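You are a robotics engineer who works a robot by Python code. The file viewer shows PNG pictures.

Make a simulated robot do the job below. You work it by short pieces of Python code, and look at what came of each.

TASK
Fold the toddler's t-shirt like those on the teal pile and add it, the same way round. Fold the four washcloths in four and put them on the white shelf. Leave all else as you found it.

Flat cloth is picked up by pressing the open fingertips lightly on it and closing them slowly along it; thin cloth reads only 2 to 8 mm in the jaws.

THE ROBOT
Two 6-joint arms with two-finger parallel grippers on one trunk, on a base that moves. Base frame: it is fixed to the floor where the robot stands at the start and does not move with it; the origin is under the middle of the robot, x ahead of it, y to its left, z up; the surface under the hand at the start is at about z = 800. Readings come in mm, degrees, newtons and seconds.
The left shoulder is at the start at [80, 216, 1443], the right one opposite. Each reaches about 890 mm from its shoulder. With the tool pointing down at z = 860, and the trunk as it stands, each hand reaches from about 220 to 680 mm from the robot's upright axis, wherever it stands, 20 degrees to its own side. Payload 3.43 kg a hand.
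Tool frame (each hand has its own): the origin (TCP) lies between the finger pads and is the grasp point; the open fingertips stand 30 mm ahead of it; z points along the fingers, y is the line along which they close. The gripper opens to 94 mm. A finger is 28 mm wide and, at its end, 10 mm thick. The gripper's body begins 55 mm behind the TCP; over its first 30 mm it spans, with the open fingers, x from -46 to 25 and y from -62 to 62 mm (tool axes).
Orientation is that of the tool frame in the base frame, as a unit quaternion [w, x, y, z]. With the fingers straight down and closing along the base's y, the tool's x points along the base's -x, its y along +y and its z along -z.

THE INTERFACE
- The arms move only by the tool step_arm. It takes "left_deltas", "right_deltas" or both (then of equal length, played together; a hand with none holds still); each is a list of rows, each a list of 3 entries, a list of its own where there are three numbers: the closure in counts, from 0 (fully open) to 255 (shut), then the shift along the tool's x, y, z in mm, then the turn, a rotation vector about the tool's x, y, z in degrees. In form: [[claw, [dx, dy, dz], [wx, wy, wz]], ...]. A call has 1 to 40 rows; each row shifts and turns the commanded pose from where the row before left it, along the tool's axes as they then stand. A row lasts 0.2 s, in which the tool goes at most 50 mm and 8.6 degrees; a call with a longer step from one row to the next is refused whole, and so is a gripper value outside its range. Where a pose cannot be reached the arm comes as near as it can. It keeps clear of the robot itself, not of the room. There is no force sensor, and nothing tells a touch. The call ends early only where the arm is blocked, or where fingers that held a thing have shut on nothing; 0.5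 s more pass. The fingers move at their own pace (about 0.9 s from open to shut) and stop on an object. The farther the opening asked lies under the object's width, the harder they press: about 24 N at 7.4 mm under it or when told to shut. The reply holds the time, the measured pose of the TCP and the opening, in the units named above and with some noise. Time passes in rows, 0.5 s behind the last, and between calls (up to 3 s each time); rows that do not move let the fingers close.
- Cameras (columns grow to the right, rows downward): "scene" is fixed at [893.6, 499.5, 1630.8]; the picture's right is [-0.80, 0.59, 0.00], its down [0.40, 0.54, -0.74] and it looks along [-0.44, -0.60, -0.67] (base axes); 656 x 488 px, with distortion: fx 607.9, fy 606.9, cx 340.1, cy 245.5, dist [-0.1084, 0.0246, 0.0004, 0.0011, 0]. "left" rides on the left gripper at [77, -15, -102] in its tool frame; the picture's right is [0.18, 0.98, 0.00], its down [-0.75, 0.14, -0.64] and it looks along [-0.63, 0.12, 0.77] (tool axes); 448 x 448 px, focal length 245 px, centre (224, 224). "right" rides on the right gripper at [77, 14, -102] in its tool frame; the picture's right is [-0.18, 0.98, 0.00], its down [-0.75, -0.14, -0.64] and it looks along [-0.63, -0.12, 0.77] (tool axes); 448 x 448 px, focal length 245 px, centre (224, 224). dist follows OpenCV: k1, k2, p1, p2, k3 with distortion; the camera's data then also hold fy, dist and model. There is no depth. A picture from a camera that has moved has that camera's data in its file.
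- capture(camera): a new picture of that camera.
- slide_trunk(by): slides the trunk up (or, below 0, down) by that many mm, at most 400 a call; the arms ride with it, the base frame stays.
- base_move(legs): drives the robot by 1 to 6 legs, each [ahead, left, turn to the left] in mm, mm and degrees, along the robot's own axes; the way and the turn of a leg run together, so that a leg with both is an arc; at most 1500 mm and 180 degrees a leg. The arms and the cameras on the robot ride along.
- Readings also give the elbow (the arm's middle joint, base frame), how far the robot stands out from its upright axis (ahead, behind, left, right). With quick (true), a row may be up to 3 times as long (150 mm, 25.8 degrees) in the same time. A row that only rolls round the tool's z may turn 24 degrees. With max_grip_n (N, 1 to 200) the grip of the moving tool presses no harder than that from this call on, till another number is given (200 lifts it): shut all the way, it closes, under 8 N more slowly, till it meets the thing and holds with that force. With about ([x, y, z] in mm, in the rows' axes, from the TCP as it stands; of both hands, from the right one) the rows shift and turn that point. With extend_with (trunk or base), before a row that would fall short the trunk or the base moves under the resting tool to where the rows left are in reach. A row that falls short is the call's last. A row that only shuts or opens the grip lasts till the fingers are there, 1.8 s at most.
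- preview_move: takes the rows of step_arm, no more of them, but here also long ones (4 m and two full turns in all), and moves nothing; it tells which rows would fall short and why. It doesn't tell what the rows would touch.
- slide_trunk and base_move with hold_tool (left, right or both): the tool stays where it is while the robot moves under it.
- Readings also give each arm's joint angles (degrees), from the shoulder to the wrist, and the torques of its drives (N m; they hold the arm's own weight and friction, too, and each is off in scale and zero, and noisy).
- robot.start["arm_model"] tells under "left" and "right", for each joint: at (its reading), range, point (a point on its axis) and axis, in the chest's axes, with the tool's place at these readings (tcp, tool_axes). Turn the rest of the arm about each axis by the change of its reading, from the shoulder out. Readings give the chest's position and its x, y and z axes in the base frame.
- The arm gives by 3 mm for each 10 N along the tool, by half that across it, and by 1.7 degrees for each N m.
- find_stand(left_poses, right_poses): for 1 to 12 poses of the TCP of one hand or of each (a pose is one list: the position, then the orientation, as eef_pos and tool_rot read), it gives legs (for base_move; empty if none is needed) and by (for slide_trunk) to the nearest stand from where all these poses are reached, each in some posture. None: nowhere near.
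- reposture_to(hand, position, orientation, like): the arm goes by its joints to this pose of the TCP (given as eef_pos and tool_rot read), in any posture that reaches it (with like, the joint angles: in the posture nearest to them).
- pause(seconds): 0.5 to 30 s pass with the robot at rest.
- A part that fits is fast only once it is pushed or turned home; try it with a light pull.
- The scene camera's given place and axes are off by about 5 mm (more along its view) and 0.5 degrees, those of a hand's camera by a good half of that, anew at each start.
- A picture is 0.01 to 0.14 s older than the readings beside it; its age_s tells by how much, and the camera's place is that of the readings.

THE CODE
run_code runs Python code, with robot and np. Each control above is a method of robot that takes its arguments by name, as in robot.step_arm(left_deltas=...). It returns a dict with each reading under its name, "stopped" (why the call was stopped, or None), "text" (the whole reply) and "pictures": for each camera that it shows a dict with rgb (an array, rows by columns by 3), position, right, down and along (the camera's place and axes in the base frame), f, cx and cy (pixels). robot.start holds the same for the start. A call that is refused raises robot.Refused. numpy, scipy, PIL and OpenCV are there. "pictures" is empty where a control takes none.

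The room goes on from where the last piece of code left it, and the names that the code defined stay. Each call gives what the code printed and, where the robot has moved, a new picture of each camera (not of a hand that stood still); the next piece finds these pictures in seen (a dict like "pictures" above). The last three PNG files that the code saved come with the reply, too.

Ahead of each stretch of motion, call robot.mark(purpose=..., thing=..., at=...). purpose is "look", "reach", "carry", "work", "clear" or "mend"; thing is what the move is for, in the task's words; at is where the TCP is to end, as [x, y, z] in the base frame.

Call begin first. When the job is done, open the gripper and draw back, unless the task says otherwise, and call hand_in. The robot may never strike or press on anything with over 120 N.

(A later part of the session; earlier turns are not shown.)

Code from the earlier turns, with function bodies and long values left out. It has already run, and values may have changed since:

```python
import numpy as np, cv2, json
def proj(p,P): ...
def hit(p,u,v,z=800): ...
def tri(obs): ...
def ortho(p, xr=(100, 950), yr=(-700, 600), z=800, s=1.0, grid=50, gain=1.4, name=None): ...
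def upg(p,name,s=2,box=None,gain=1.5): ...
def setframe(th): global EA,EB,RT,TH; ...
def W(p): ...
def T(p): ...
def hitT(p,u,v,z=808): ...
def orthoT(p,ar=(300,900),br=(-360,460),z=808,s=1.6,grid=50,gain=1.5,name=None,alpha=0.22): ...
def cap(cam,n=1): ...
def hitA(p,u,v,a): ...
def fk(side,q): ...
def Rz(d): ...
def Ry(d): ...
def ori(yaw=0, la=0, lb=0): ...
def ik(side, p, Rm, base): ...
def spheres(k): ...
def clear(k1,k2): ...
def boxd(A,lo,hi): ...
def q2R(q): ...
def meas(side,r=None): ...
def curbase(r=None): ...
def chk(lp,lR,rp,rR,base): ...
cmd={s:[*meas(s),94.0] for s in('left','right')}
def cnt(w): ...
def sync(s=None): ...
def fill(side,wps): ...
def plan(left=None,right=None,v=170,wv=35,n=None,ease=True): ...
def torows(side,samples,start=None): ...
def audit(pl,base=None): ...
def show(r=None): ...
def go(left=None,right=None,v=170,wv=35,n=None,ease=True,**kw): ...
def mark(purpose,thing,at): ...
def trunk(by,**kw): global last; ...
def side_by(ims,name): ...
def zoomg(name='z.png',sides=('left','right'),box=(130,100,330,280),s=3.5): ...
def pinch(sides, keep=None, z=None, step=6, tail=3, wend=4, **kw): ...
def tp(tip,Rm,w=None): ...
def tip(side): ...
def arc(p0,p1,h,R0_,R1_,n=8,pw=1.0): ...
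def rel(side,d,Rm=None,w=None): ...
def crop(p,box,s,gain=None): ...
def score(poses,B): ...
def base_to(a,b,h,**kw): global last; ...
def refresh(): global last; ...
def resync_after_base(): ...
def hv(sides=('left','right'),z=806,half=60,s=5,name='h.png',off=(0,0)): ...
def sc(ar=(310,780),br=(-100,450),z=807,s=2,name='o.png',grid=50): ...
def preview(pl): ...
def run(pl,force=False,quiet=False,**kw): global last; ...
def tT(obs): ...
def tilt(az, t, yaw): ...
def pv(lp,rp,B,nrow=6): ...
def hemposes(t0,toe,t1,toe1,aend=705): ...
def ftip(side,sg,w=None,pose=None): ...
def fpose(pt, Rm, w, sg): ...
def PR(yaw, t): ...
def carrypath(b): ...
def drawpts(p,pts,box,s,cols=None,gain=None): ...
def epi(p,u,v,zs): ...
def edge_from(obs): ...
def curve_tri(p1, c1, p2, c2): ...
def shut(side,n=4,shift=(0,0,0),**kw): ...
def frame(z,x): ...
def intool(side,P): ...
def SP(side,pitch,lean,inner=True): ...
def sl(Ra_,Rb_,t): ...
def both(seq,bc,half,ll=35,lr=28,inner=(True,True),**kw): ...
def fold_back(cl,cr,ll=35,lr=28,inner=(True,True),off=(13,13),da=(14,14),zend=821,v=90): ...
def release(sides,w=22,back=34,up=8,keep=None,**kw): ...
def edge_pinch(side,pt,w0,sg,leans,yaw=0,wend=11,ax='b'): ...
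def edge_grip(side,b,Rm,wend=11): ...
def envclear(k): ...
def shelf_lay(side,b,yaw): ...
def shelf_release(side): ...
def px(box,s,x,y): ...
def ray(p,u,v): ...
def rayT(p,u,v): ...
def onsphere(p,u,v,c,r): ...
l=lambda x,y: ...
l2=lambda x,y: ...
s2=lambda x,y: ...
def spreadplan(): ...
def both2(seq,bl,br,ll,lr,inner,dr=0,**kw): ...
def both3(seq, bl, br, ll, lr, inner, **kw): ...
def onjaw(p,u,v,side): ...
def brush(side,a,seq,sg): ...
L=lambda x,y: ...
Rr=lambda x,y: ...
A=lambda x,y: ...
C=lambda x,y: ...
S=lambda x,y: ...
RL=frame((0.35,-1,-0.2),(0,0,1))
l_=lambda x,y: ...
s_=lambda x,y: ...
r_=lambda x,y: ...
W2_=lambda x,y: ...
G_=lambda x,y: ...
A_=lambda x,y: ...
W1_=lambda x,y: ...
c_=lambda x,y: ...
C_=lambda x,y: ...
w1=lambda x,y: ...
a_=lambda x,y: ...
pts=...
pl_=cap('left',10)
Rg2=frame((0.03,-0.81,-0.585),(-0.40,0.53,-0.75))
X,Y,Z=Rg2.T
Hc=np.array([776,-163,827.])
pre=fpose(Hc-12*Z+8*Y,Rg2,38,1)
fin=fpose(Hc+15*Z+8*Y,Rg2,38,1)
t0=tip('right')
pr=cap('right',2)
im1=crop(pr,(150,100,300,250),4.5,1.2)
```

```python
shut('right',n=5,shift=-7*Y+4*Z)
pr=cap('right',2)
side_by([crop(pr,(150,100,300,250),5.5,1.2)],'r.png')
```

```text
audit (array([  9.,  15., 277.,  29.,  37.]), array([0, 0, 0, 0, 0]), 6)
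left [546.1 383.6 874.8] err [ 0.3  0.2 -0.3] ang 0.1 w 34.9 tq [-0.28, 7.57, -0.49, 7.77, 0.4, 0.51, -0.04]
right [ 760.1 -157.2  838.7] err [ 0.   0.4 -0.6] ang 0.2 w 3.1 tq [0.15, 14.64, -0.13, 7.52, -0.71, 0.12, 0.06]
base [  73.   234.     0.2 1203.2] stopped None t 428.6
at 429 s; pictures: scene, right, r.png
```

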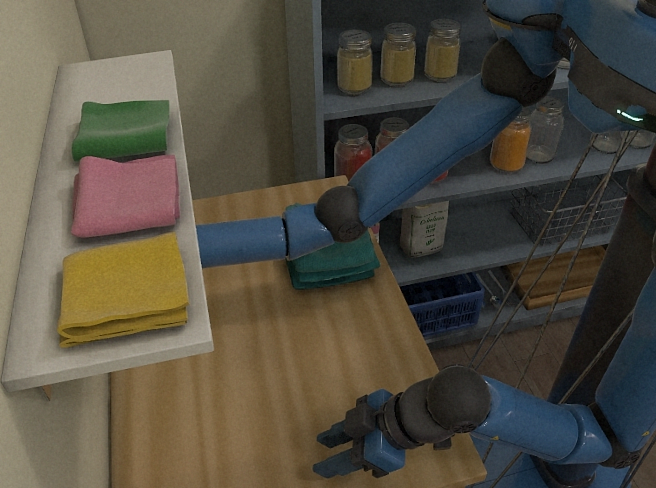

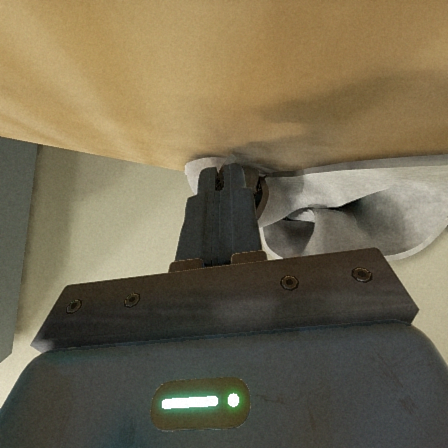

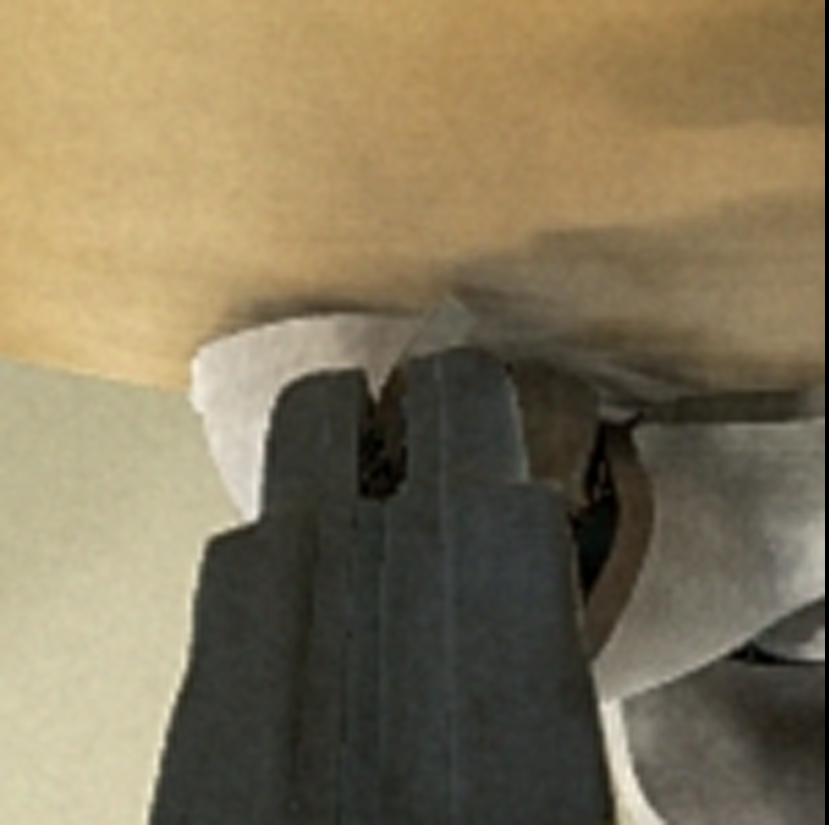

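```python
Rr0=cmd['right'][1]
Ra=tilt(125,47,-55); print(np.round(Ra,2).T)
rw=[tp((755,-150,855),sl(Rr0,Ra,0.2),0),tp((738,-55,890),sl(Rr0,Ra,0.65),0),tp((712,55,897),Ra,0)]
pl=plan(right=rw,v=160,wv=40)
print(audit(pl))
d=np.array([-130,0,276.]); B5=(-57,234,0,1479)
print(chk(cmd['left'][0]+d,cmd['left'][1],rw[-1][0]+d,Ra,B5))
d0=np.array([-130,0,0.]); print(chk(cmd['left'][0]+d0,cmd['left'][1],rw[-1][0]+d0,Ra,(-57,234,0,1203)))
RH=tilt(185,35,-62)
print(chk(tp((450,345,1015),RL)[0],RL,tp((505,165,1166),RH)[0],RH,B5))
```

```text
[[-0.39  0.56 -0.73]
 [ 0.82  0.57  0.  ]
 [ 0.42 -0.6  -0.68]]
(array([  9.,  11., 145.,  29.,  27.]), array([0, 9, 9, 0, 4]), 10)
(array([  9.,  11., 145., 220.,  79.]), array([ -3.,  -7.,   0., 138.,  12., -88., -12.]), array([ -21.,   30.,    0.,   95.,  -47., -104.,   55.]))
(array([  9.,  11., 145.,  40.,  72.]), array([ -3.,  -7.,   0., 138.,  12., -88., -12.]), array([ -21.,   30.,    0.,   95.,  -47., -104.,   55.]))
(array([ 27.,  10., 219.,  63., 158.]), array([ 18.,   3.,   0.,  83.,  79., -88.,  86.]), array([ -21.,   16.,    0.,  123.,  -10., -105.,   78.]))
at 429 s; pictures: none, as the robot has not moved
```

```python
mark('carry','white washcloth',tp((505,165,1166),RH)[0])
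run(pl)
base_to(-55,234,0); resync_after_base()
trunk(276)
Rl0=cmd['left'][1]
print(tip('left'),tip('right'))
lw=[tp((440,365,1075),sl(Rl0,RL,0.55),34),tp((450,345,1015),RL,34)]
rw=[tp((545,115,1168),sl(Ra,RH,0.5),0),tp((505,165,1166),RH,0)]
run(plan(left=lw,right=rw,v=120,wv=38))
```

```text
audit (array([  9.,  11., 145.,  29.,  27.]), array([0, 9, 9, 0, 4]), 10)
left [546.1 383.6 874.8] err [ 0.3  0.2 -0.3] ang 0.1 w 34.9 tq [-0.1, 7.46, 0.02, 7.54, 0.4, 0.56, -0.03]
right [699.2  73.8 916.5] err [-0.2  0.8 -1. ] ang 0.4 w 3.1 tq [0.46, 11.89, -0.12, 6.96, -0.45, 0.7, 0.03]
base [  73.   234.1    0.2 1203.2] stopped None t 431.0
left [417.7 383.4 874.3] err [ 0.  -0.  -0.8] ang 0.1 w 34.9 tq [-0.23, 7.71, -0.05, 7.43, 0.24, 0.47, 0.04]
right [571.1  74.1 916.5] err [-0.5  0.9 -1. ] ang 0.1 w 3.1 tq [0.16, 11.54, -0.18, 7.18, -0.53, 0.71, 0.01]
base [ -54.9  233.7    0.2 1203.2] stopped None t 432.9
left [ 417.7  383.7 1149.6] err [ 0.4  0.2 -0.7] ang 0.0 w 34.9 tq [-0.57, 7.99, -0.72, 7.69, 0.3, 0.45, 0.08]
right [ 571.8   74.5 1191.7] err [ 1.   0.3 -0.9] ang 0.1 w 3.1 tq [0.13, 11.95, -0.24, 7.71, -0.55, 0.61, -0.04]
base [ -54.6  233.7    0.2 1479. ] stopped None t 436.9
[ 437.07613373  375.86104972 1129.05890102] [ 583.35890855   56.14187944 1172.14811394]
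audit (array([  9.,   6., 143.,  63.,  79.]), array([ 9, 12,  6, 21,  0]), 22)
left [ 440.8  372.5 1020.9] err [ 0.5 -0.3  0.3] ang 0.3 w 34.9 tq [-0.39, 11.83, -0.25, 7.97, 1.57, -0.15, -0.05]
right [ 488.6  162.9 1190.5] err [ 0.8 -0.6 -0.1] ang 0.2 w 2.8 tq [-0.24, 9.14, -0.16, 6.5, -0.16, 1.09, 0.07]
base [ -55.   233.5    0.2 1479. ] stopped None t 442.0
at 442 s; pictures: scene, right, left
```

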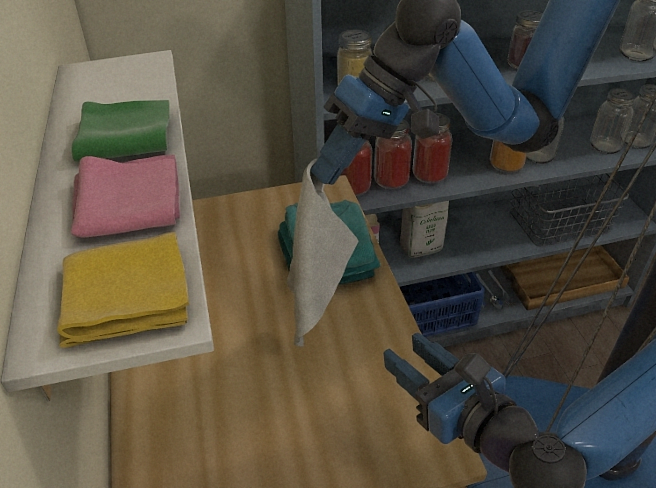

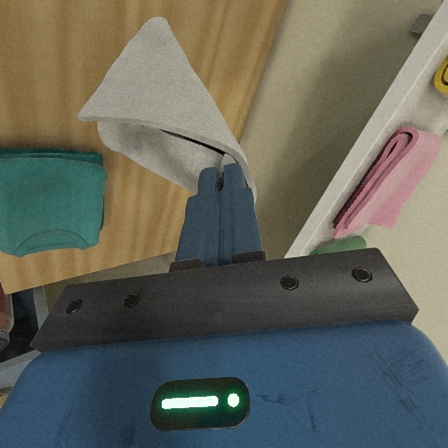

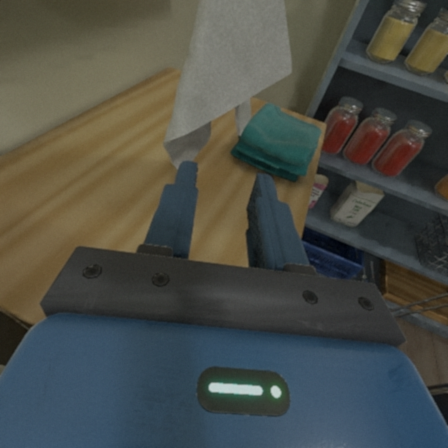

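```python
pr=cap('right',3); pl_=cap('left',3); ps=cap('scene',5)
side_by([crop(pr,(60,0,280,220),4.5,1.2)],'r.png')
side_by([crop(pl_,(150,0,320,190),5,1.6)],'l.png')
side_by([crop(ps,(275,145,385,355),5,1.5)],'s.png')
```

```text
at 444 s; pictures: r.png, l.png, s.png
```

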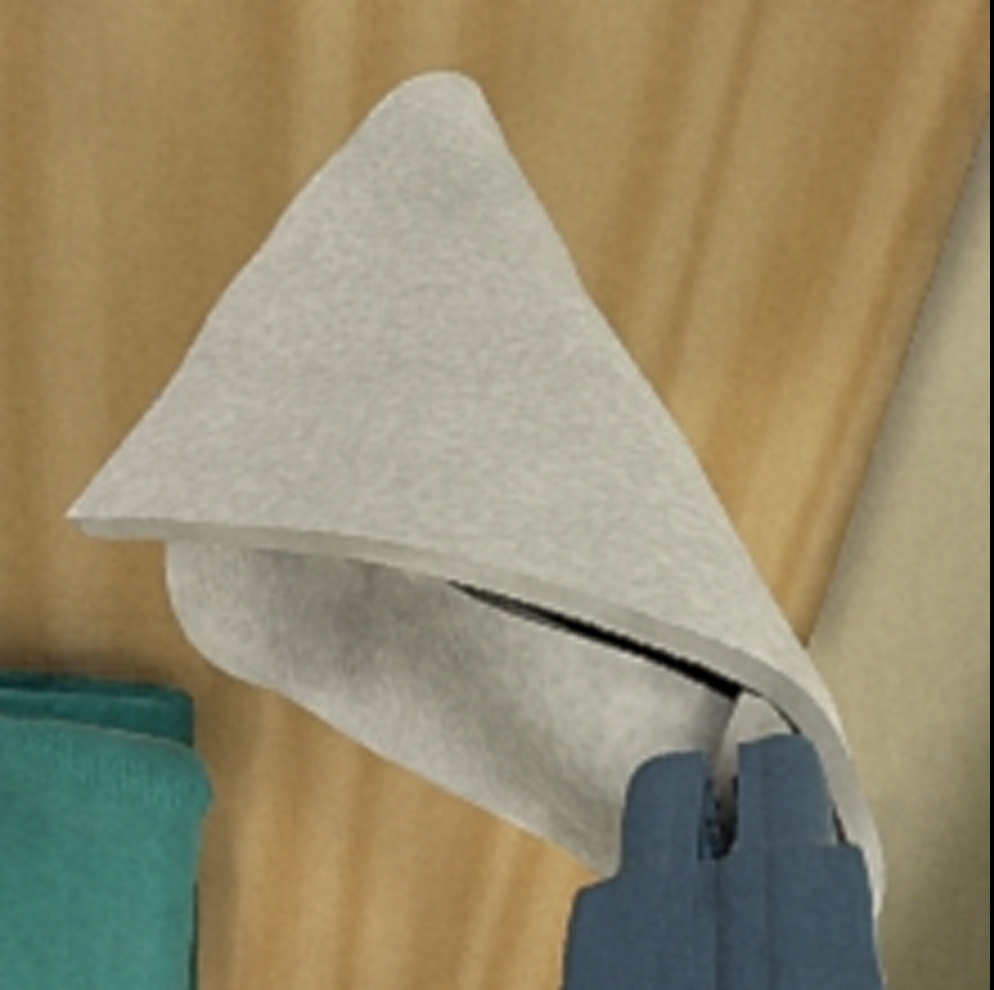

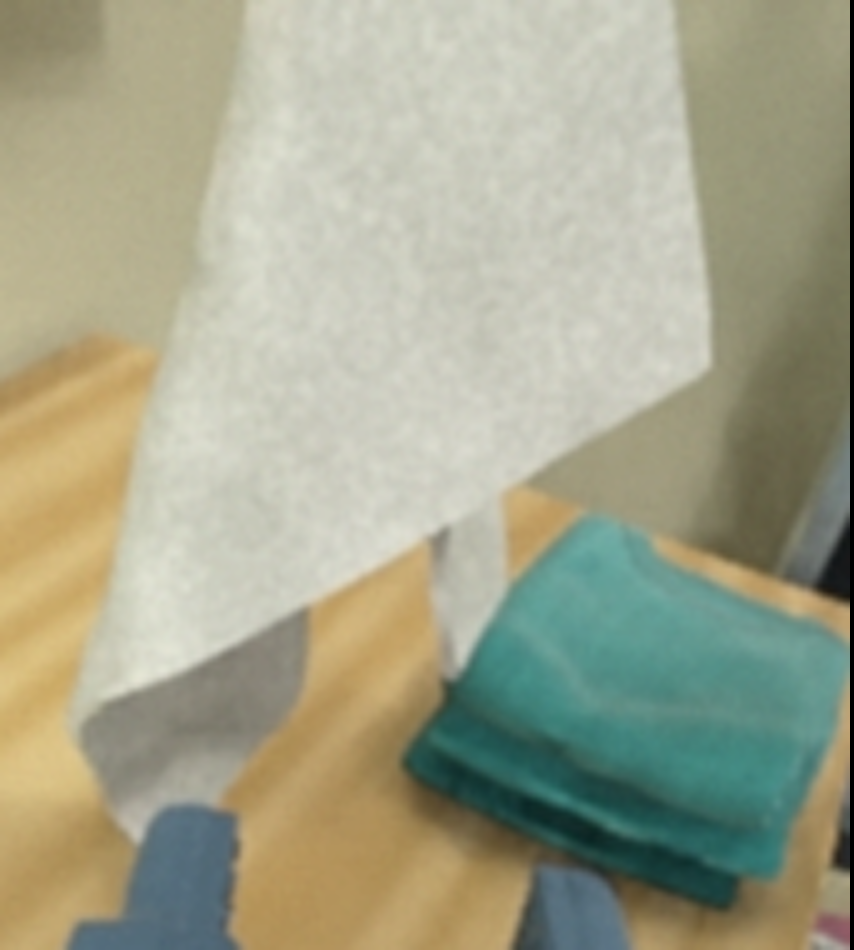

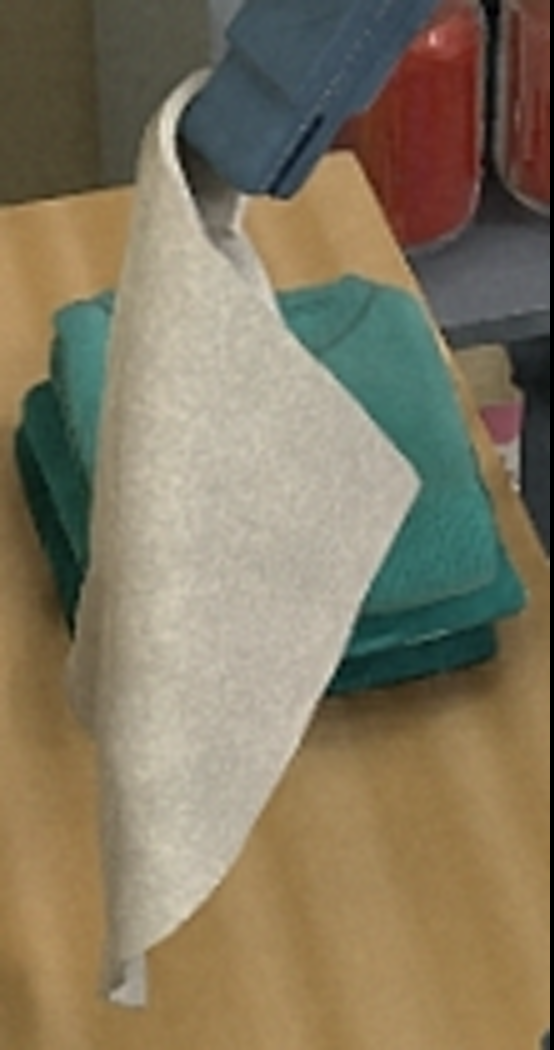

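```python
r_=lambda x,y:(60+x/4.5,y/4.5); l_=lambda x,y:(150+x/5,y/5); s_=lambda x,y:(275+x/5,145+y/5)
print('Ca',*tT([(pr,*r_(68,518)),(pl_,*l_(711,367)),(ps,*s_(420,485))]))
print('lower hem')
for P,e in curve_tri(pl_,[l_(610,425),l_(500,490),l_(310,605)],pr,[r_(*q) for q in [(68,518),(160,395),(260,255),(385,100),(440,72)]]): print(np.round(P,1),round(e,1))
print('hem')
for P,e in curve_tri(pl_,[l_(708,290),l_(692,150),l_(673,5)],pr,[r_(*q) for q in [(68,520),(200,525),(380,550),(560,600),(740,665)]]): print(np.round(P,1),round(e,1))
```

```text
Ca [ 449.2  149.  1030. ] [[-3.8, 1.7], [0.3, -3.8], [-0.7, 3.0]]
lower hem
[ 464.3  158.1 1012.2] 0.1
[481.5 175.3 998.1] 0.1
[511.8 204.2 972. ] 0.1
hem
[ 453.8  154.3 1040.9] 0.0
[ 464.5  163.  1063. ] 0.1
[ 474.5  168.9 1082.1] 0.1
at 444 s; pictures: none, as the robot has not moved
```

```python
from scipy.spatial.transform import Rotation as Rot
def Rzd(d): return Rot.from_euler('z',d,degrees=True).as_matrix()
B=curbase(); tr=tip('right'); Rr0=cmd['right'][1]
hem0=np.array([455,155,1043.])-tr; zin0=np.array([0.64,0.58,-0.50]); xup0=np.array([0.41,0.33,0.85])
res=[]
for th in (-45,-60,-75,-90):
  for pos in [(520,150),(560,150),(560,200),(590,150),(590,220),(560,100)]:
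    for extra in (0,6):
      Rz_=Rzd(th); ax=np.cross(Rz_@Rr0[:,2],[0,0,-1.]); ax/=np.linalg.norm(ax)
      Rr_=Rot.from_rotvec(-ax*np.radians(extra)).as_matrix()@Rz_@Rr0
      t=np.array([pos[0],pos[1],1160.])
      zz=Rzd(th-12)@zin0; zz[2]=-0.36
      Rl=frame(zz,Rz_@xup0); tl=t+Rz_@hem0+18*Rl[:,2]
      m=chk(tp(tl,Rl)[0],Rl,tp(t,Rr_)[0],Rr_,B)
      res.append((min(m[0][0],m[0][1],m[0][2]/5),th,pos,extra,m))
for r in sorted(res,key=lambda r:-r[0])[:14]: print(r[1:4],r[4])
```

```text
(-45, (590, 150), 0) (array([ 31.,   8.,  27., 150.,  71.]), array([ -34.,    6.,    0.,   90.,  -32.,  -34., -141.]), array([ -25.,   33.,    0.,   92.,  -33., -107.,  117.]))
(-45, (590, 220), 0) (array([ 15.,   9.,  27., 150.,  71.]), array([ -25.,    1.,    0.,   96.,  -17.,  -31., -157.]), array([ -32.,   38.,    0.,   83.,  -35., -106.,  125.]))
(-45, (560, 100), 0) (array([ 43.,   6.,  27., 172., 101.]), array([ -42.,    7.,    0.,   88.,  -42.,  -39., -129.]), array([ -21.,   27.,    0.,  104.,  -32., -109.,  112.]))
(-45, (560, 150), 0) (array([ 34.,   5.,  27., 172., 101.]), array([ -36.,    2.,    0.,   95.,  -35.,  -36., -138.]), array([ -27.,   30.,    0.,   99.,  -34., -110.,  117.]))
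(-45, (560, 200), 0) (array([ 24.,   5.,  27., 172., 101.]), array([ -30.,   -2.,    0.,   99.,  -25.,  -33., -148.]), array([ -32.,   33.,    0.,   93.,  -35., -110.,  122.]))
(-60, (590, 220), 0) (array([ 16.,   5.,  27., 144.,  70.]), array([-15.,   2.,   0.,  95.,  27., -33., 156.]), array([ -32.,   44.,    0.,   73.,  -38., -110.,  139.]))
(-45, (520, 150), 6) (array([ 39.,   6.,  16., 205., 142.]), array([ -40.,   -3.,    0.,  100.,  -39.,  -39., -133.]), array([ -31.,   23.,    0.,  107.,  -41., -109.,  117.]))
(-45, (560, 150), 6) (array([ 34.,   9.,  16., 172., 102.]), array([ -36.,    2.,    0.,   95.,  -35.,  -36., -138.]), array([ -29.,   28.,    0.,  100.,  -39., -106.,  118.]))
(-45, (560, 200), 6) (array([ 24.,   9.,  16., 172., 102.]), array([ -30.,   -2.,    0.,   99.,  -25.,  -33., -148.]), array([ -34.,   31.,    0.,   93.,  -41., -106.,  123.]))
(-45, (590, 150), 6) (array([ 31.,  12.,  16., 150.,  72.]), array([ -34.,    6.,    0.,   90.,  -32.,  -34., -141.]), array([ -27.,   31.,    0.,   93.,  -38., -103.,  118.]))
(-45, (590, 220), 6) (array([ 15.,  12.,  16., 150.,  72.]), array([ -25.,    1.,    0.,   96.,  -17.,  -31., -157.]), array([ -34.,   36.,    0.,   84.,  -40., -103.,  125.]))
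(-45, (560, 100), 6) (array([ 43.,  10.,  16., 172., 102.]), array([ -42.,    7.,    0.,   88.,  -42.,  -39., -129.]), array([ -23.,   25.,    0.,  105.,  -37., -105.,  113.]))
(-60, (590, 220), 6) (array([ 16.,   7.,  16., 144.,  71.]), array([-15.,   2.,   0.,  95.,  27., -33., 156.]), array([ -34.,   43.,    0.,   72.,  -44., -108.,  140.]))
(-60, (560, 200), 6) (array([  8.,   3.,  16., 166., 101.]), array([-19.,  -2.,   0.,  99.,  19., -32., 164.]), array([ -34.,   37.,    0.,   83.,  -45., -112.,  136.]))
at 444 s; pictures: none, as the robot has not moved
```

```python
res=[]
for th in (-70,-80,-88):
  for lam in (120,135,150):
    for tl_ in (32,38):
      for pos in [(520,120),(560,120),(560,170),(590,120),(590,170),(590,220),(540,80)]:
        Rr_=tilt(lam,tl_,-62+th); t=np.array([pos[0],pos[1],1150.]); Rz_=Rzd(th)
        zz=Rzd(th-10)@zin0; zz[2]=-0.22
        Rl=frame(zz,Rz_@xup0); tl=t+Rz_@hem0+18*Rl[:,2]
        m=chk(tp(tl,Rl)[0],Rl,tp(t,Rr_)[0],Rr_,B)
        if m[1][6]>0: res.append((min(m[0][0],m[0][1],m[0][2]/5),th,lam,tl_,pos,m))
for r in sorted(res,key=lambda r:-r[0])[:16]: print(r[1:5],*r[5])
```

```text
(-80, 150, 32, (590, 220)) [ 57.  11.  56. 126.  72.] [ -4.   9.   0.  80.  71. -45. 106.] [ -30.   36.    0.   88.  -28. -104.  160.]
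(-70, 150, 32, (590, 220)) [ 55.  11.  52. 143.  72.] [ -9.   4.   0.  86.  63. -32. 117.] [ -30.   36.    0.   88.  -28. -104.  150.]
(-88, 150, 38, (560, 120)) [ 52.  12.  52. 147. 102.] [-15.  11.   0.  77.  71. -42. 106.] [ -23.   23.    0.  107.  -30. -103.  159.]
(-88, 150, 38, (590, 120)) [ 41.  13.  52. 118.  72.] [-14.  16.   0.  70.  73. -43. 103.] [ -21.   27.    0.  100.  -29. -100.  159.]
(-88, 150, 38, (540, 80)) [ 55.  11.  52. 167. 122.] [-21.  10.   0.  79.  68. -37. 110.] [ -19.   19.    0.  114.  -29. -104.  155.]
(-70, 150, 32, (590, 120)) [ 39.  10.  52. 146.  72.] [-23.   8.   0.  80.  48. -20. 133.] [ -20.   30.    0.   98.  -25. -105.  140.]
(-70, 150, 32, (590, 170)) [ 48.  10.  52. 146.  72.] [-16.   5.   0.  84.  57. -25. 124.] [ -25.   32.    0.   94.  -27. -105.  145.]
(-80, 150, 32, (590, 120)) [ 50.  10.  56. 135.  72.] [-17.  12.   0.  76.  67. -32. 112.] [ -20.   30.    0.   98.  -25. -105.  150.]
(-80, 150, 32, (590, 170)) [ 54.  10.  56. 135.  72.] [-11.  10.   0.  79.  69. -39. 109.] [ -25.   32.    0.   94.  -27. -105.  155.]
(-88, 150, 32, (590, 120)) [ 41.  10.  60. 118.  72.] [-14.  16.   0.  70.  73. -43. 103.] [ -20.   30.    0.   98.  -25. -105.  158.]
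(-80, 150, 38, (560, 120)) [ 56.  12.  47. 161. 102.] [-19.   7.   0.  82.  64. -32. 116.] [ -23.   23.    0.  107.  -30. -103.  151.]
(-80, 150, 38, (560, 170)) [ 61.  12.  47. 154. 102.] [-12.   5.   0.  85.  67. -38. 111.] [ -29.   26.    0.  102.  -33. -103.  156.]
(-80, 150, 38, (590, 120)) [ 50.  15.  47. 135.  72.] [-17.  12.   0.  76.  67. -32. 112.] [ -21.   27.    0.  100.  -29. -100.  151.]
(-80, 150, 38, (590, 170)) [ 54.  15.  47. 135.  72.] [-11.  10.   0.  79.  69. -39. 109.] [ -27.   30.    0.   95.  -32. -100.  156.]
(-80, 150, 38, (590, 220)) [ 57.  11.  47. 126.  72.] [ -4.   9.   0.  80.  71. -45. 106.] [ -32.   33.    0.   89.  -34. -100.  161.]
(-80, 150, 38, (540, 80)) [ 50.  11.  47. 176. 122.] [-25.   6.   0.  83.  58. -26. 122.] [ -19.   19.    0.  114.  -29. -104.  147.]
at 444 s; pictures: none, as the robot has not moved
```

```python
R4=tilt(153,34,-144); t4=(572,160,1158)
print(chk(cmd['left'][0],cmd['left'][1],tp(t4,R4)[0],R4,B))
mark('work','white washcloth',tp(t4,R4)[0])
go(right=[tp(t4,R4,0)],v=100,wv=34)
```

```text
(array([ 27.,  10., 212.,  63.,  90.]), array([ 18.,   3.,   0.,  83.,  79., -88.,  86.]), array([ -25.,   29.,    0.,  101.,  -27., -105.,  156.]))
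audit (array([ 27.,  10., 208.,  63.,  90.]), array([ 0, 12,  3,  0, 12]), 13)
left [ 440.9  372.7 1021. ] err [ 0.7 -0.1  0.4] ang 0.3 w 34.9 tq [-0.24, 11.04, -0.86, 7.41, 1.87, -0.11, 0.06]
right [ 557.8  167.8 1182.9] err [0.8 0.2 0. ] ang 0.2 w 2.7 tq [-0.02, 11.49, -0.37, 7.36, -0.33, 0.7, 0.03]
base [ -55.   233.8    0.2 1479. ] stopped None t 446.9
at 447 s; pictures: scene, right
```

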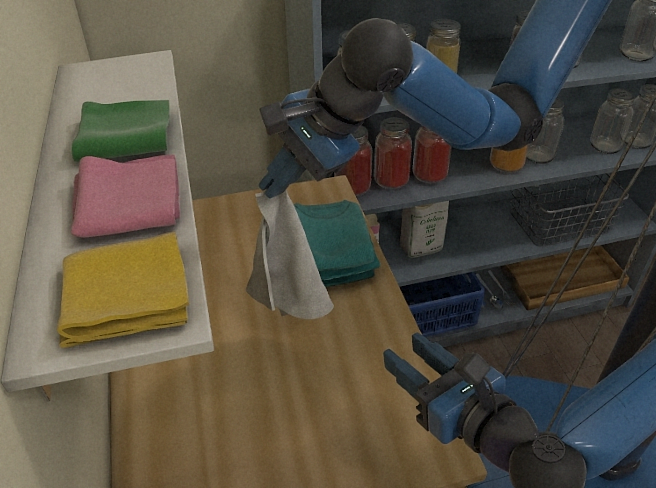

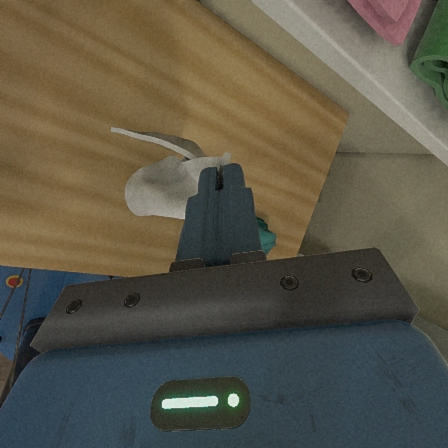

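```python
pr=cap('right',1)
```

```text
at 448 s; pictures: none, as the robot has not moved
```

```python
pr=cap('right',2); pl_=cap('left',2); ps=cap('scene',3)
side_by([crop(pr,(40,0,300,260),3.8,1.2)],'r.png')
side_by([crop(pl_,(70,0,260,200),5,1.6)],'l.png')
side_by([crop(ps,(220,150,350,370),4.7,1.5)],'s.png')
```

```text
at 449 s; pictures: r.png, l.png, s.png
```

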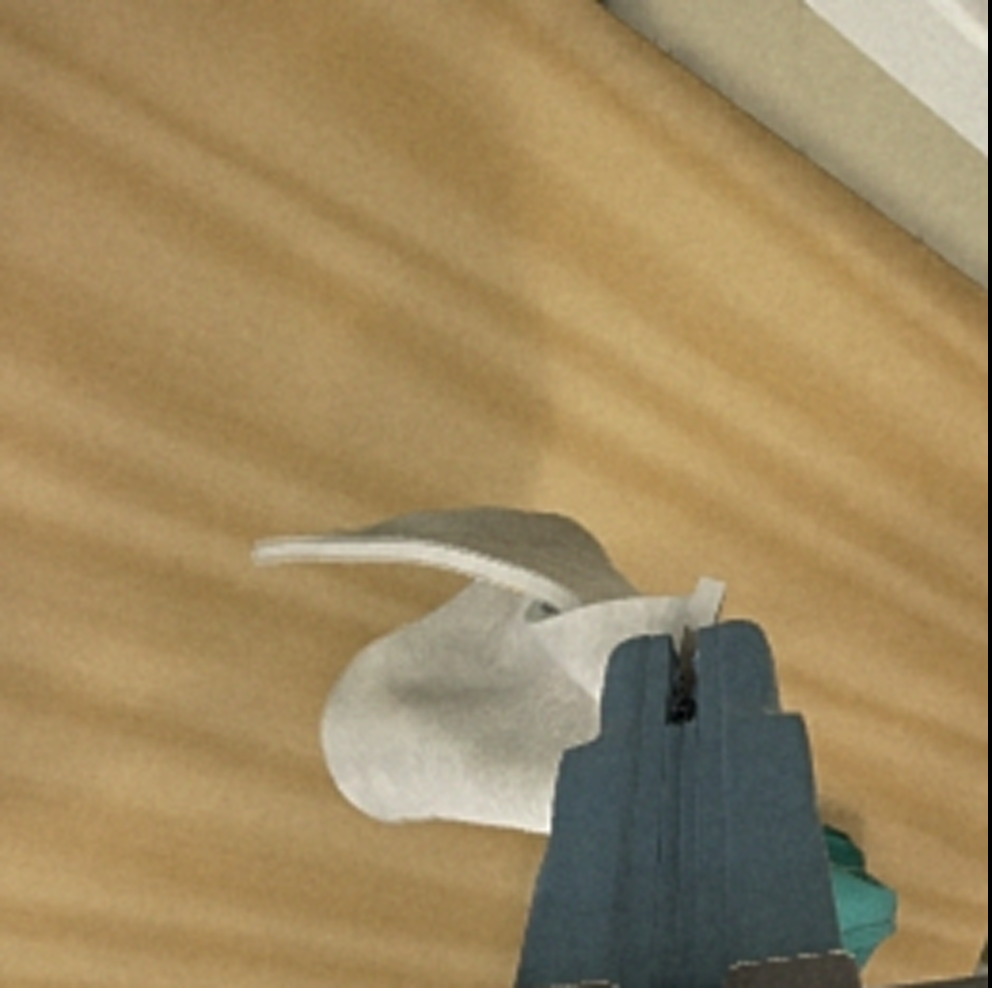

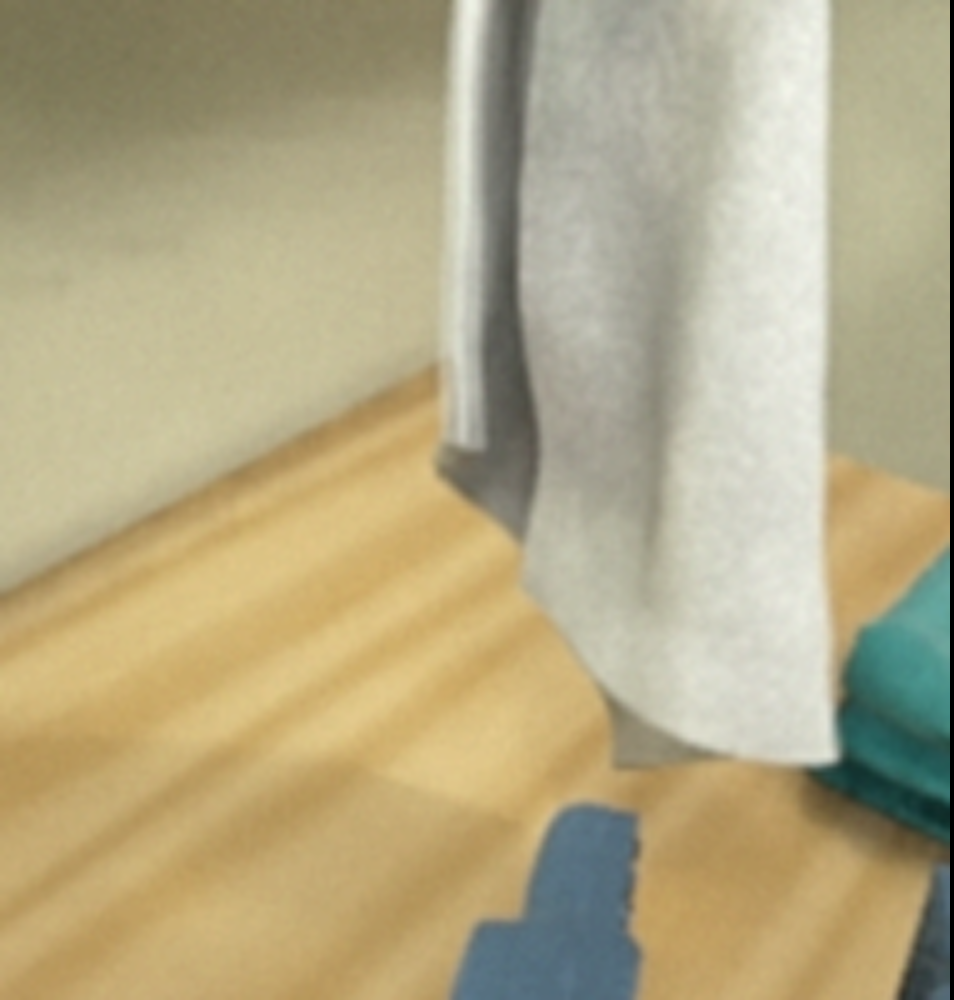

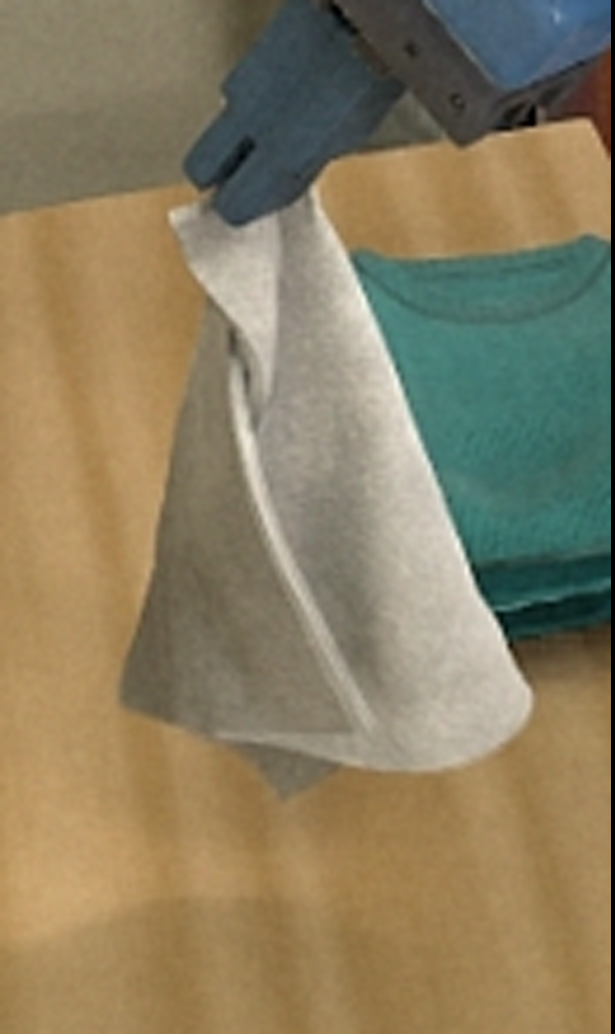

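```python
pr=cap('right',3); pl_=cap('left',3); ps=cap('scene',5)
side_by([crop(pr,(90,100,240,230),5,1.2),crop(pl_,(130,0,230,140),5,1.6)],'r.png')
side_by([crop(ps,(235,180,345,330),6.5,1.5)],'s.png')
```

```text
at 450 s; pictures: r.png, s.png
```

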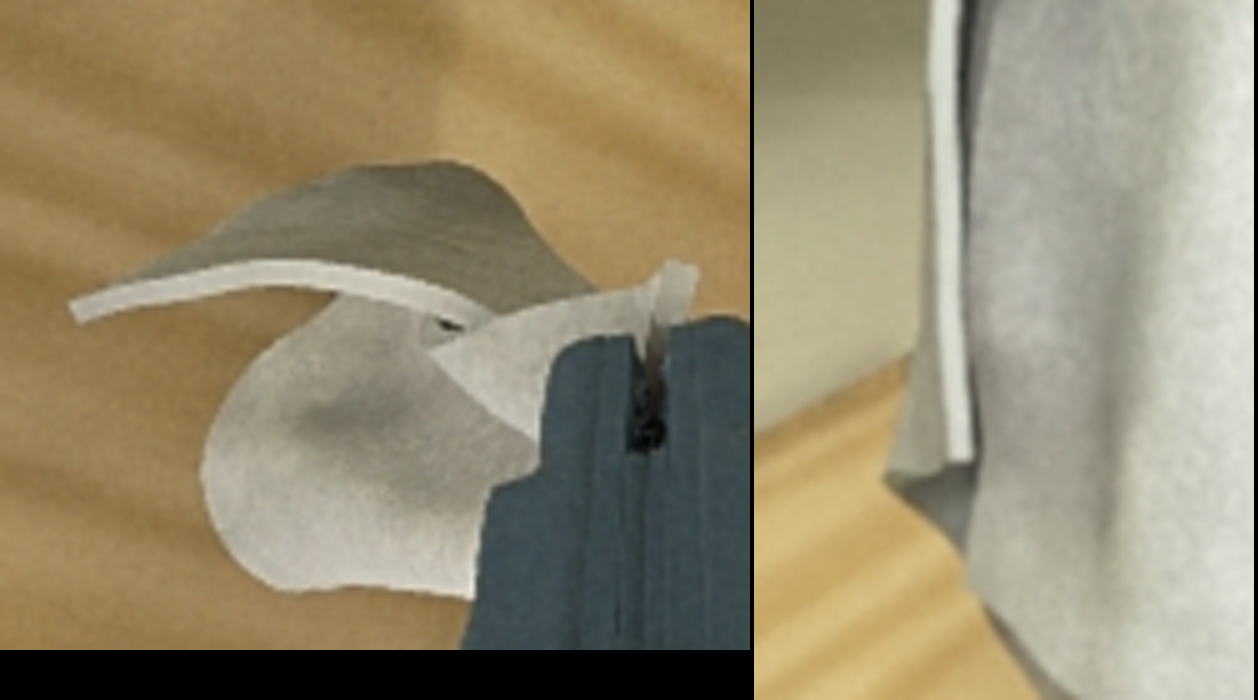

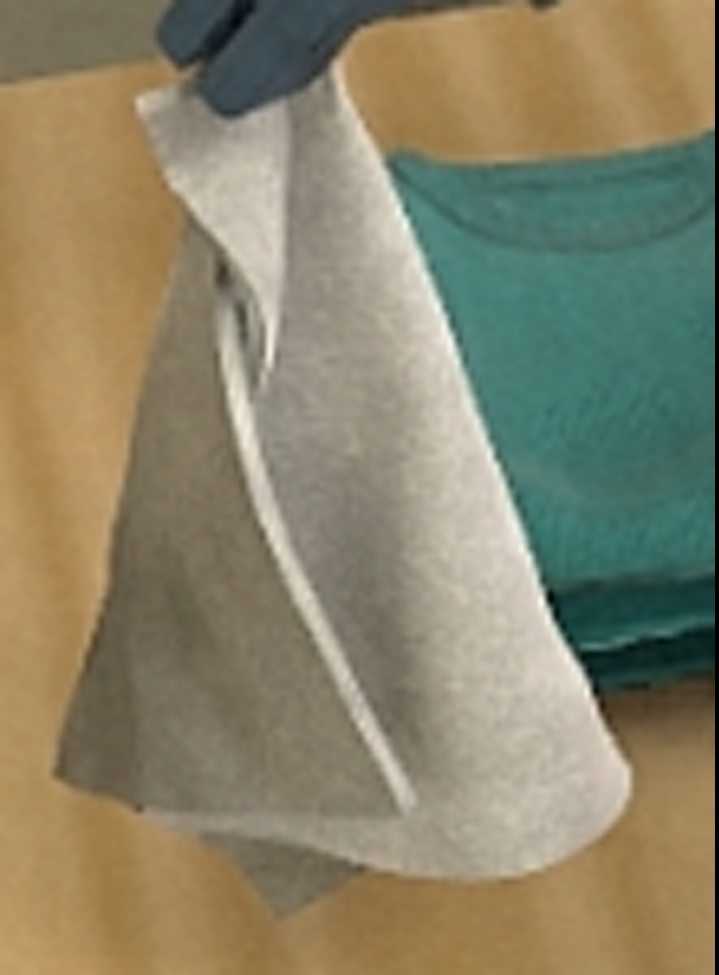

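```python
r_=lambda x,y:(90+x/5,100+y/5); l_=lambda x,y:(130+(x-754)/5,y/5); s_=lambda x,y:(235+x/6.5,180+y/6.5)
Ca,e=tT([(pr,*r_(73,312)),(pl_,*l_(961,461)),(ps,*s_(409,809))]); print(Ca,e)
Ca2,e=tT([(pr,*r_(73,312)),(pl_,*l_(961,461))]); print(Ca2,e)
hemr=[r_(*q) for q in [(73,312),(150,290),(230,274),(300,272),(380,287),(470,315)]]
for P,e in curve_tri(pl_,[l_(957,380),l_(951,300),l_(946,180),l_(944,20)],pr,hemr): print(np.round(P,1),round(e,1))
print('lower')
for P,e in curve_tri(ps,[s_(340,815),s_(270,815),s_(200,815),s_(60,775)],pr,[r_(*q) for q in [(73,303),(130,275),(200,240),(260,200),(360,166),(450,162),(500,185)]]): print(np.round(P,1),round(e,1))
```

```text
[556.7 217.8 996.8] [[1.7, 1.5], [-0.1, -3.0], [0.2, 2.8]]
[556.8 219.2 994.2] [[0.3, 0.9], [-0.9, -0.0]]
[582.2 173.  989.4] 0.0
[ 581.2  178.2 1007.8] 0.0
[ 580.5  182.2 1031.1] 0.0
[ 579.9  184.5 1056.9] 0.0
lower
[570.7 209.1 995.3] 0.0
[584.3 195.7 984.9] 0.0
[598.4 182.6 975. ] 0.1
[626.  126.  937.2] 0.0
at 450 s; pictures: none, as the robot has not moved
```

```python
for P,e in curve_tri(ps,[s_(375,745),s_(330,660),s_(280,555),s_(240,430)],pr,hemr): print(np.round(P,1),round(e,1))
for P,e in curve_tri(ps,[s_(375,745),s_(330,660),s_(280,555)],pl_,[l_(961,470),l_(957,380),l_(951,300),l_(946,180),l_(944,0)]): print(np.round(P,1),round(e,1))
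```

```text
[ 562.7  215.2 1021.4] 0.0
[ 569.6  206.9 1040.8] 0.0
[ 576.6  195.6 1062.6] 0.0
[ 580.4  178.8 1084. ] 0.0
[ 562.2  211.9 1017.9] 0.0
[ 569.   202.6 1036.5] 0.0
[ 576.1  191.  1058.2] 0.1
at 450 s; pictures: none, as the robot has not moved
```

```python
Rq=frame((0.68,-0.66,-0.30),(0.26,-0.22,0.94)); X,Y,Z=Rq.T; print(np.round(Rq,2).T)
hem=np.array([560.3,215,1010.])
print(chk(tp(hem+19*Z,Rq)[0],Rq,cmd['right'][0],cmd['right'][1],curbase()))
R0l=cmd['left'][1]
pl=plan(left=[tp((505,275,1024),sl(R0l,Rq,0.75),32),tp(hem-22*Z,Rq,30)],v=140,wv=35)
mark('reach','white washcloth',tp(hem+19*Z,Rq)[0])
run(pl)
pl_=cap('left',3); pr=cap('right',3)
pts=[np.array(p,float) for p in [(556.7,218.5,995.5),(562.4,213.5,1019),(569,205,1038),(584,196,985)]]
side_by([drawpts(pl_,pts,(160,60,310,240),4.5,gain=1.5),drawpts(pr,pts,(40,70,220,230),4.5,gain=1.2)],'l.png')
for p in pts: print(intool('left',p))
```

```text
[[ 0.23 -0.19  0.95]
 [-0.69 -0.72  0.02]
 [ 0.68 -0.66 -0.3 ]]
(array([ 57.,  10.,  67., 150.,  90.]), array([-13.,   7.,   0.,  80.,  61., -34., 115.]), array([ -25.,   29.,    0.,  101.,  -27., -105.,  156.]))
audit (array([31., 10., 79., 69., 90.]), array([0, 0, 6, 0, 0]), 7)
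left [ 525.6  249.6 1026.1] err [0.8 0.  0.4] ang 0.4 w 31.8 tq [-0.72, 12.45, 0.24, 9.51, 0.93, 0.37, 0.04]
right [ 557.7  167.8 1182.7] err [ 0.7  0.2 -0.2] ang 0.3 w 2.7 tq [0.28, 11.31, -0.12, 7.23, -0.32, 0.75, 0.06]
base [ -54.9  233.7    0.2 1479. ] stopped None t 452.1
[-15.3  -0.4  21.6]
[ 9.4 -0.2 21.7]
[30.6  1.8 26.1]
[-14.6  -3.2  58.4]
at 453 s; pictures: scene, left, l.png
```

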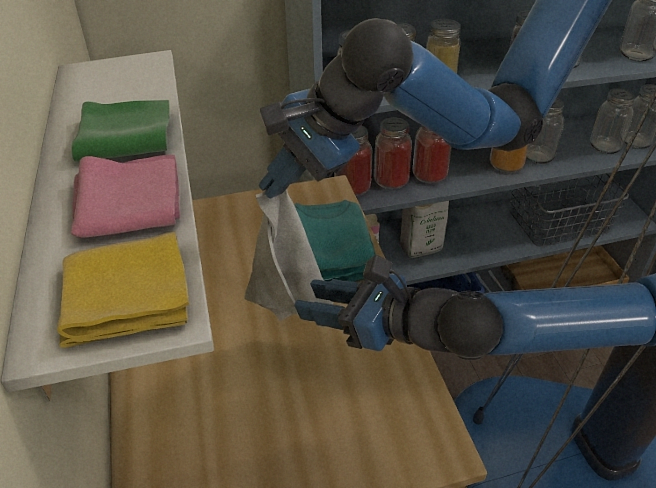

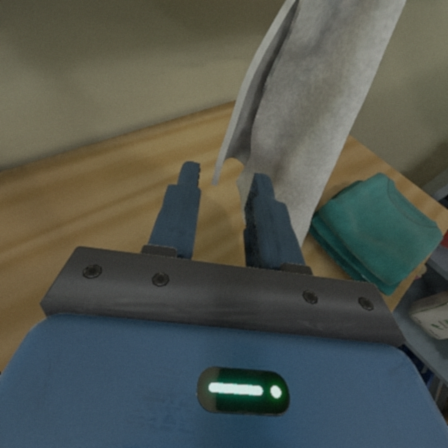

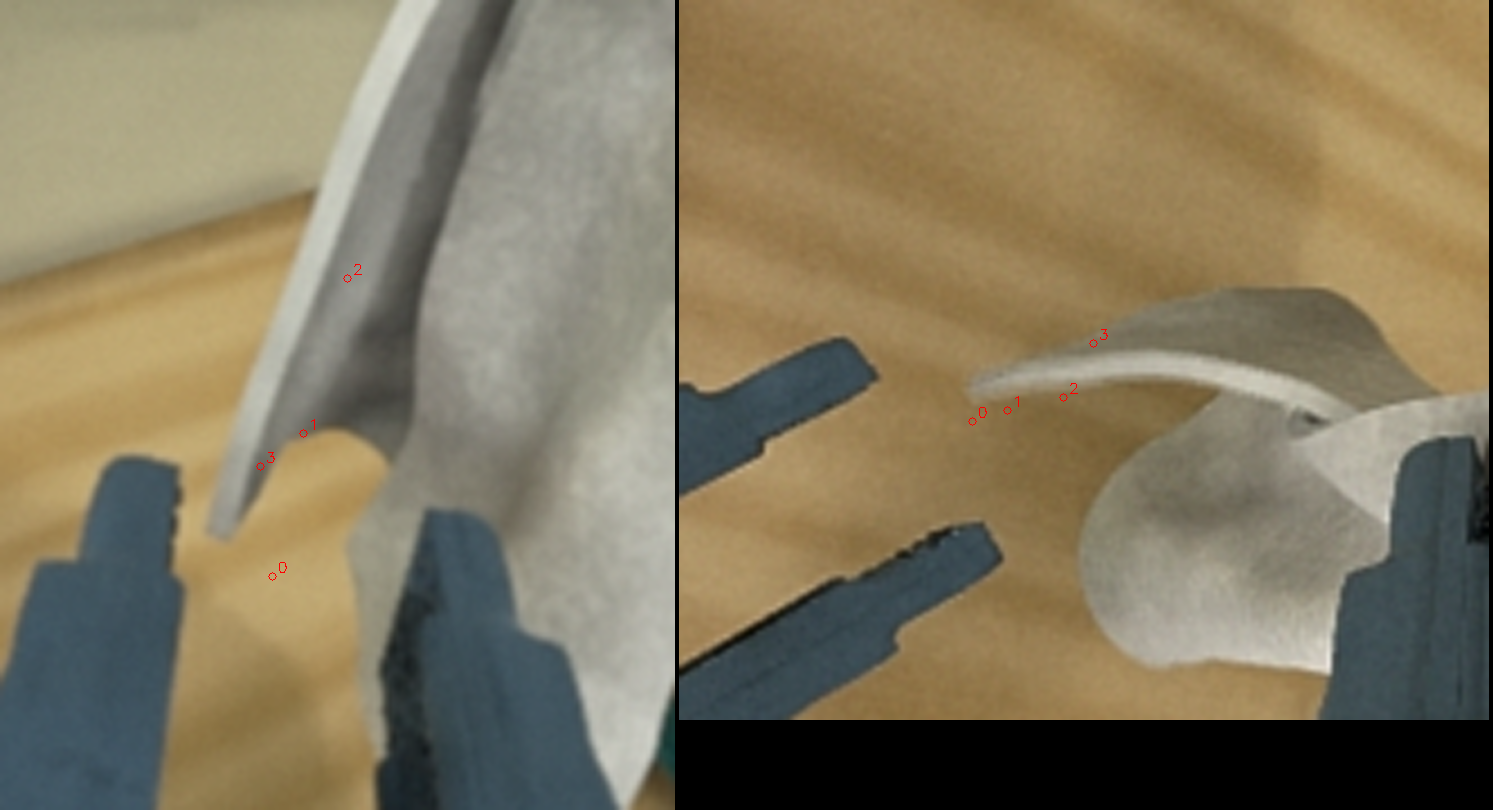

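```python
pl_=cap('left',3); pr=cap('right',3); ps=cap('scene',3)
side_by([drawpts(pl_,pts,(160,60,310,240),4.5,gain=1.5),drawpts(pr,pts,(40,70,220,230),4.5,gain=1.2)],'l.png')
```

```text
at 453 s; pictures: l.png
```

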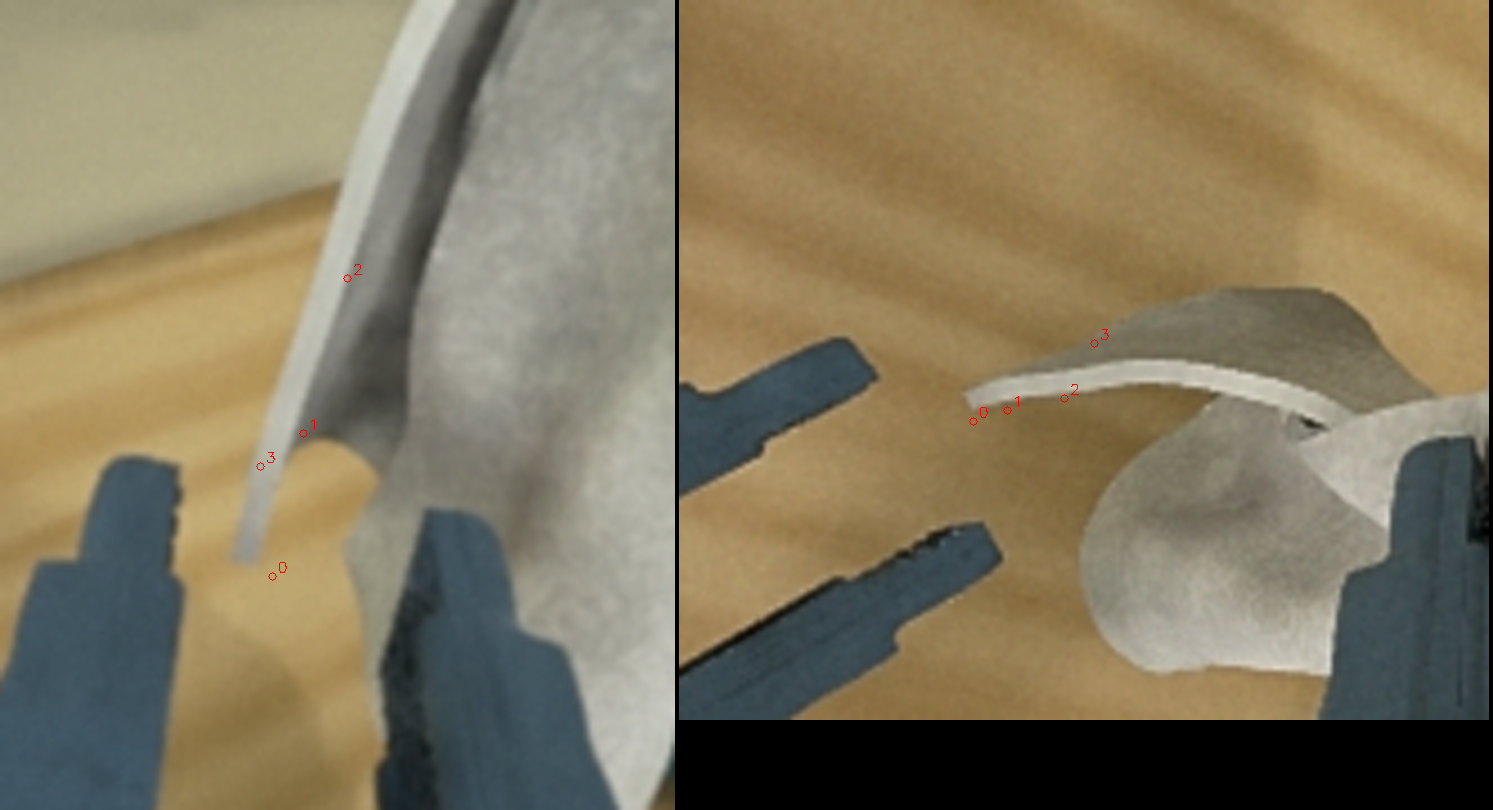

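```python
P,e=tT([(pl_,160+247/4.5,60+562/4.5),(pr,40+(970-679)/4.5,70+400/4.5)]); print(intool('left',P),e)
t0=tip('left')
go(left=[tp(t0+41*Z-3*Y,Rq,30)],v=60)
pl_=cap('left',1); im=crop(pl_,(160,80,310,250),4,1.5)
shut('left')
pl_=cap('left',2)
side_by([im,crop(pl_,(160,80,310,250),4,1.5)],'l.png')
```

```text
[-14.7  -4.8  23.6] [[-0.2, -0.0], [0.1, 0.1]]
audit (array([ 55.,  10.,  68., 148.,  90.]), array([0, 0, 4, 4, 0]), 5)
left [ 555.1  224.3 1013.5] err [ 0.3 -0.2  0.2] ang 0.4 w 31.8 tq [-0.95, 15.2, -0.1, 8.81, 1.05, 0.39, 0.0]
right [ 557.7  167.6 1182.7] err [ 0.6  0.  -0.2] ang 0.3 w 2.7 tq [0.17, 11.36, -0.1, 7.25, -0.31, 0.74, 0.07]
base [ -54.9  233.6    0.2 1479. ] stopped None t 454.1
audit (array([ 57.,  10.,  68., 148.,  90.]), array([0, 0, 0, 0, 0]), 5)
left [ 555.4  224.5 1013.8] err [0.5 0.  0.5] ang 0.3 w 3.1 tq [-0.9, 14.9, -0.35, 9.25, 1.02, 0.37, 0.02]
right [ 557.6  167.7 1182.8] err [ 0.6  0.1 -0.1] ang 0.4 w 2.7 tq [0.2, 11.43, -0.25, 7.4, -0.34, 0.75, 0.06]
base [ -54.9  233.7    0.2 1479. ] stopped None t 455.6
at 456 s; pictures: scene, left, l.png
```

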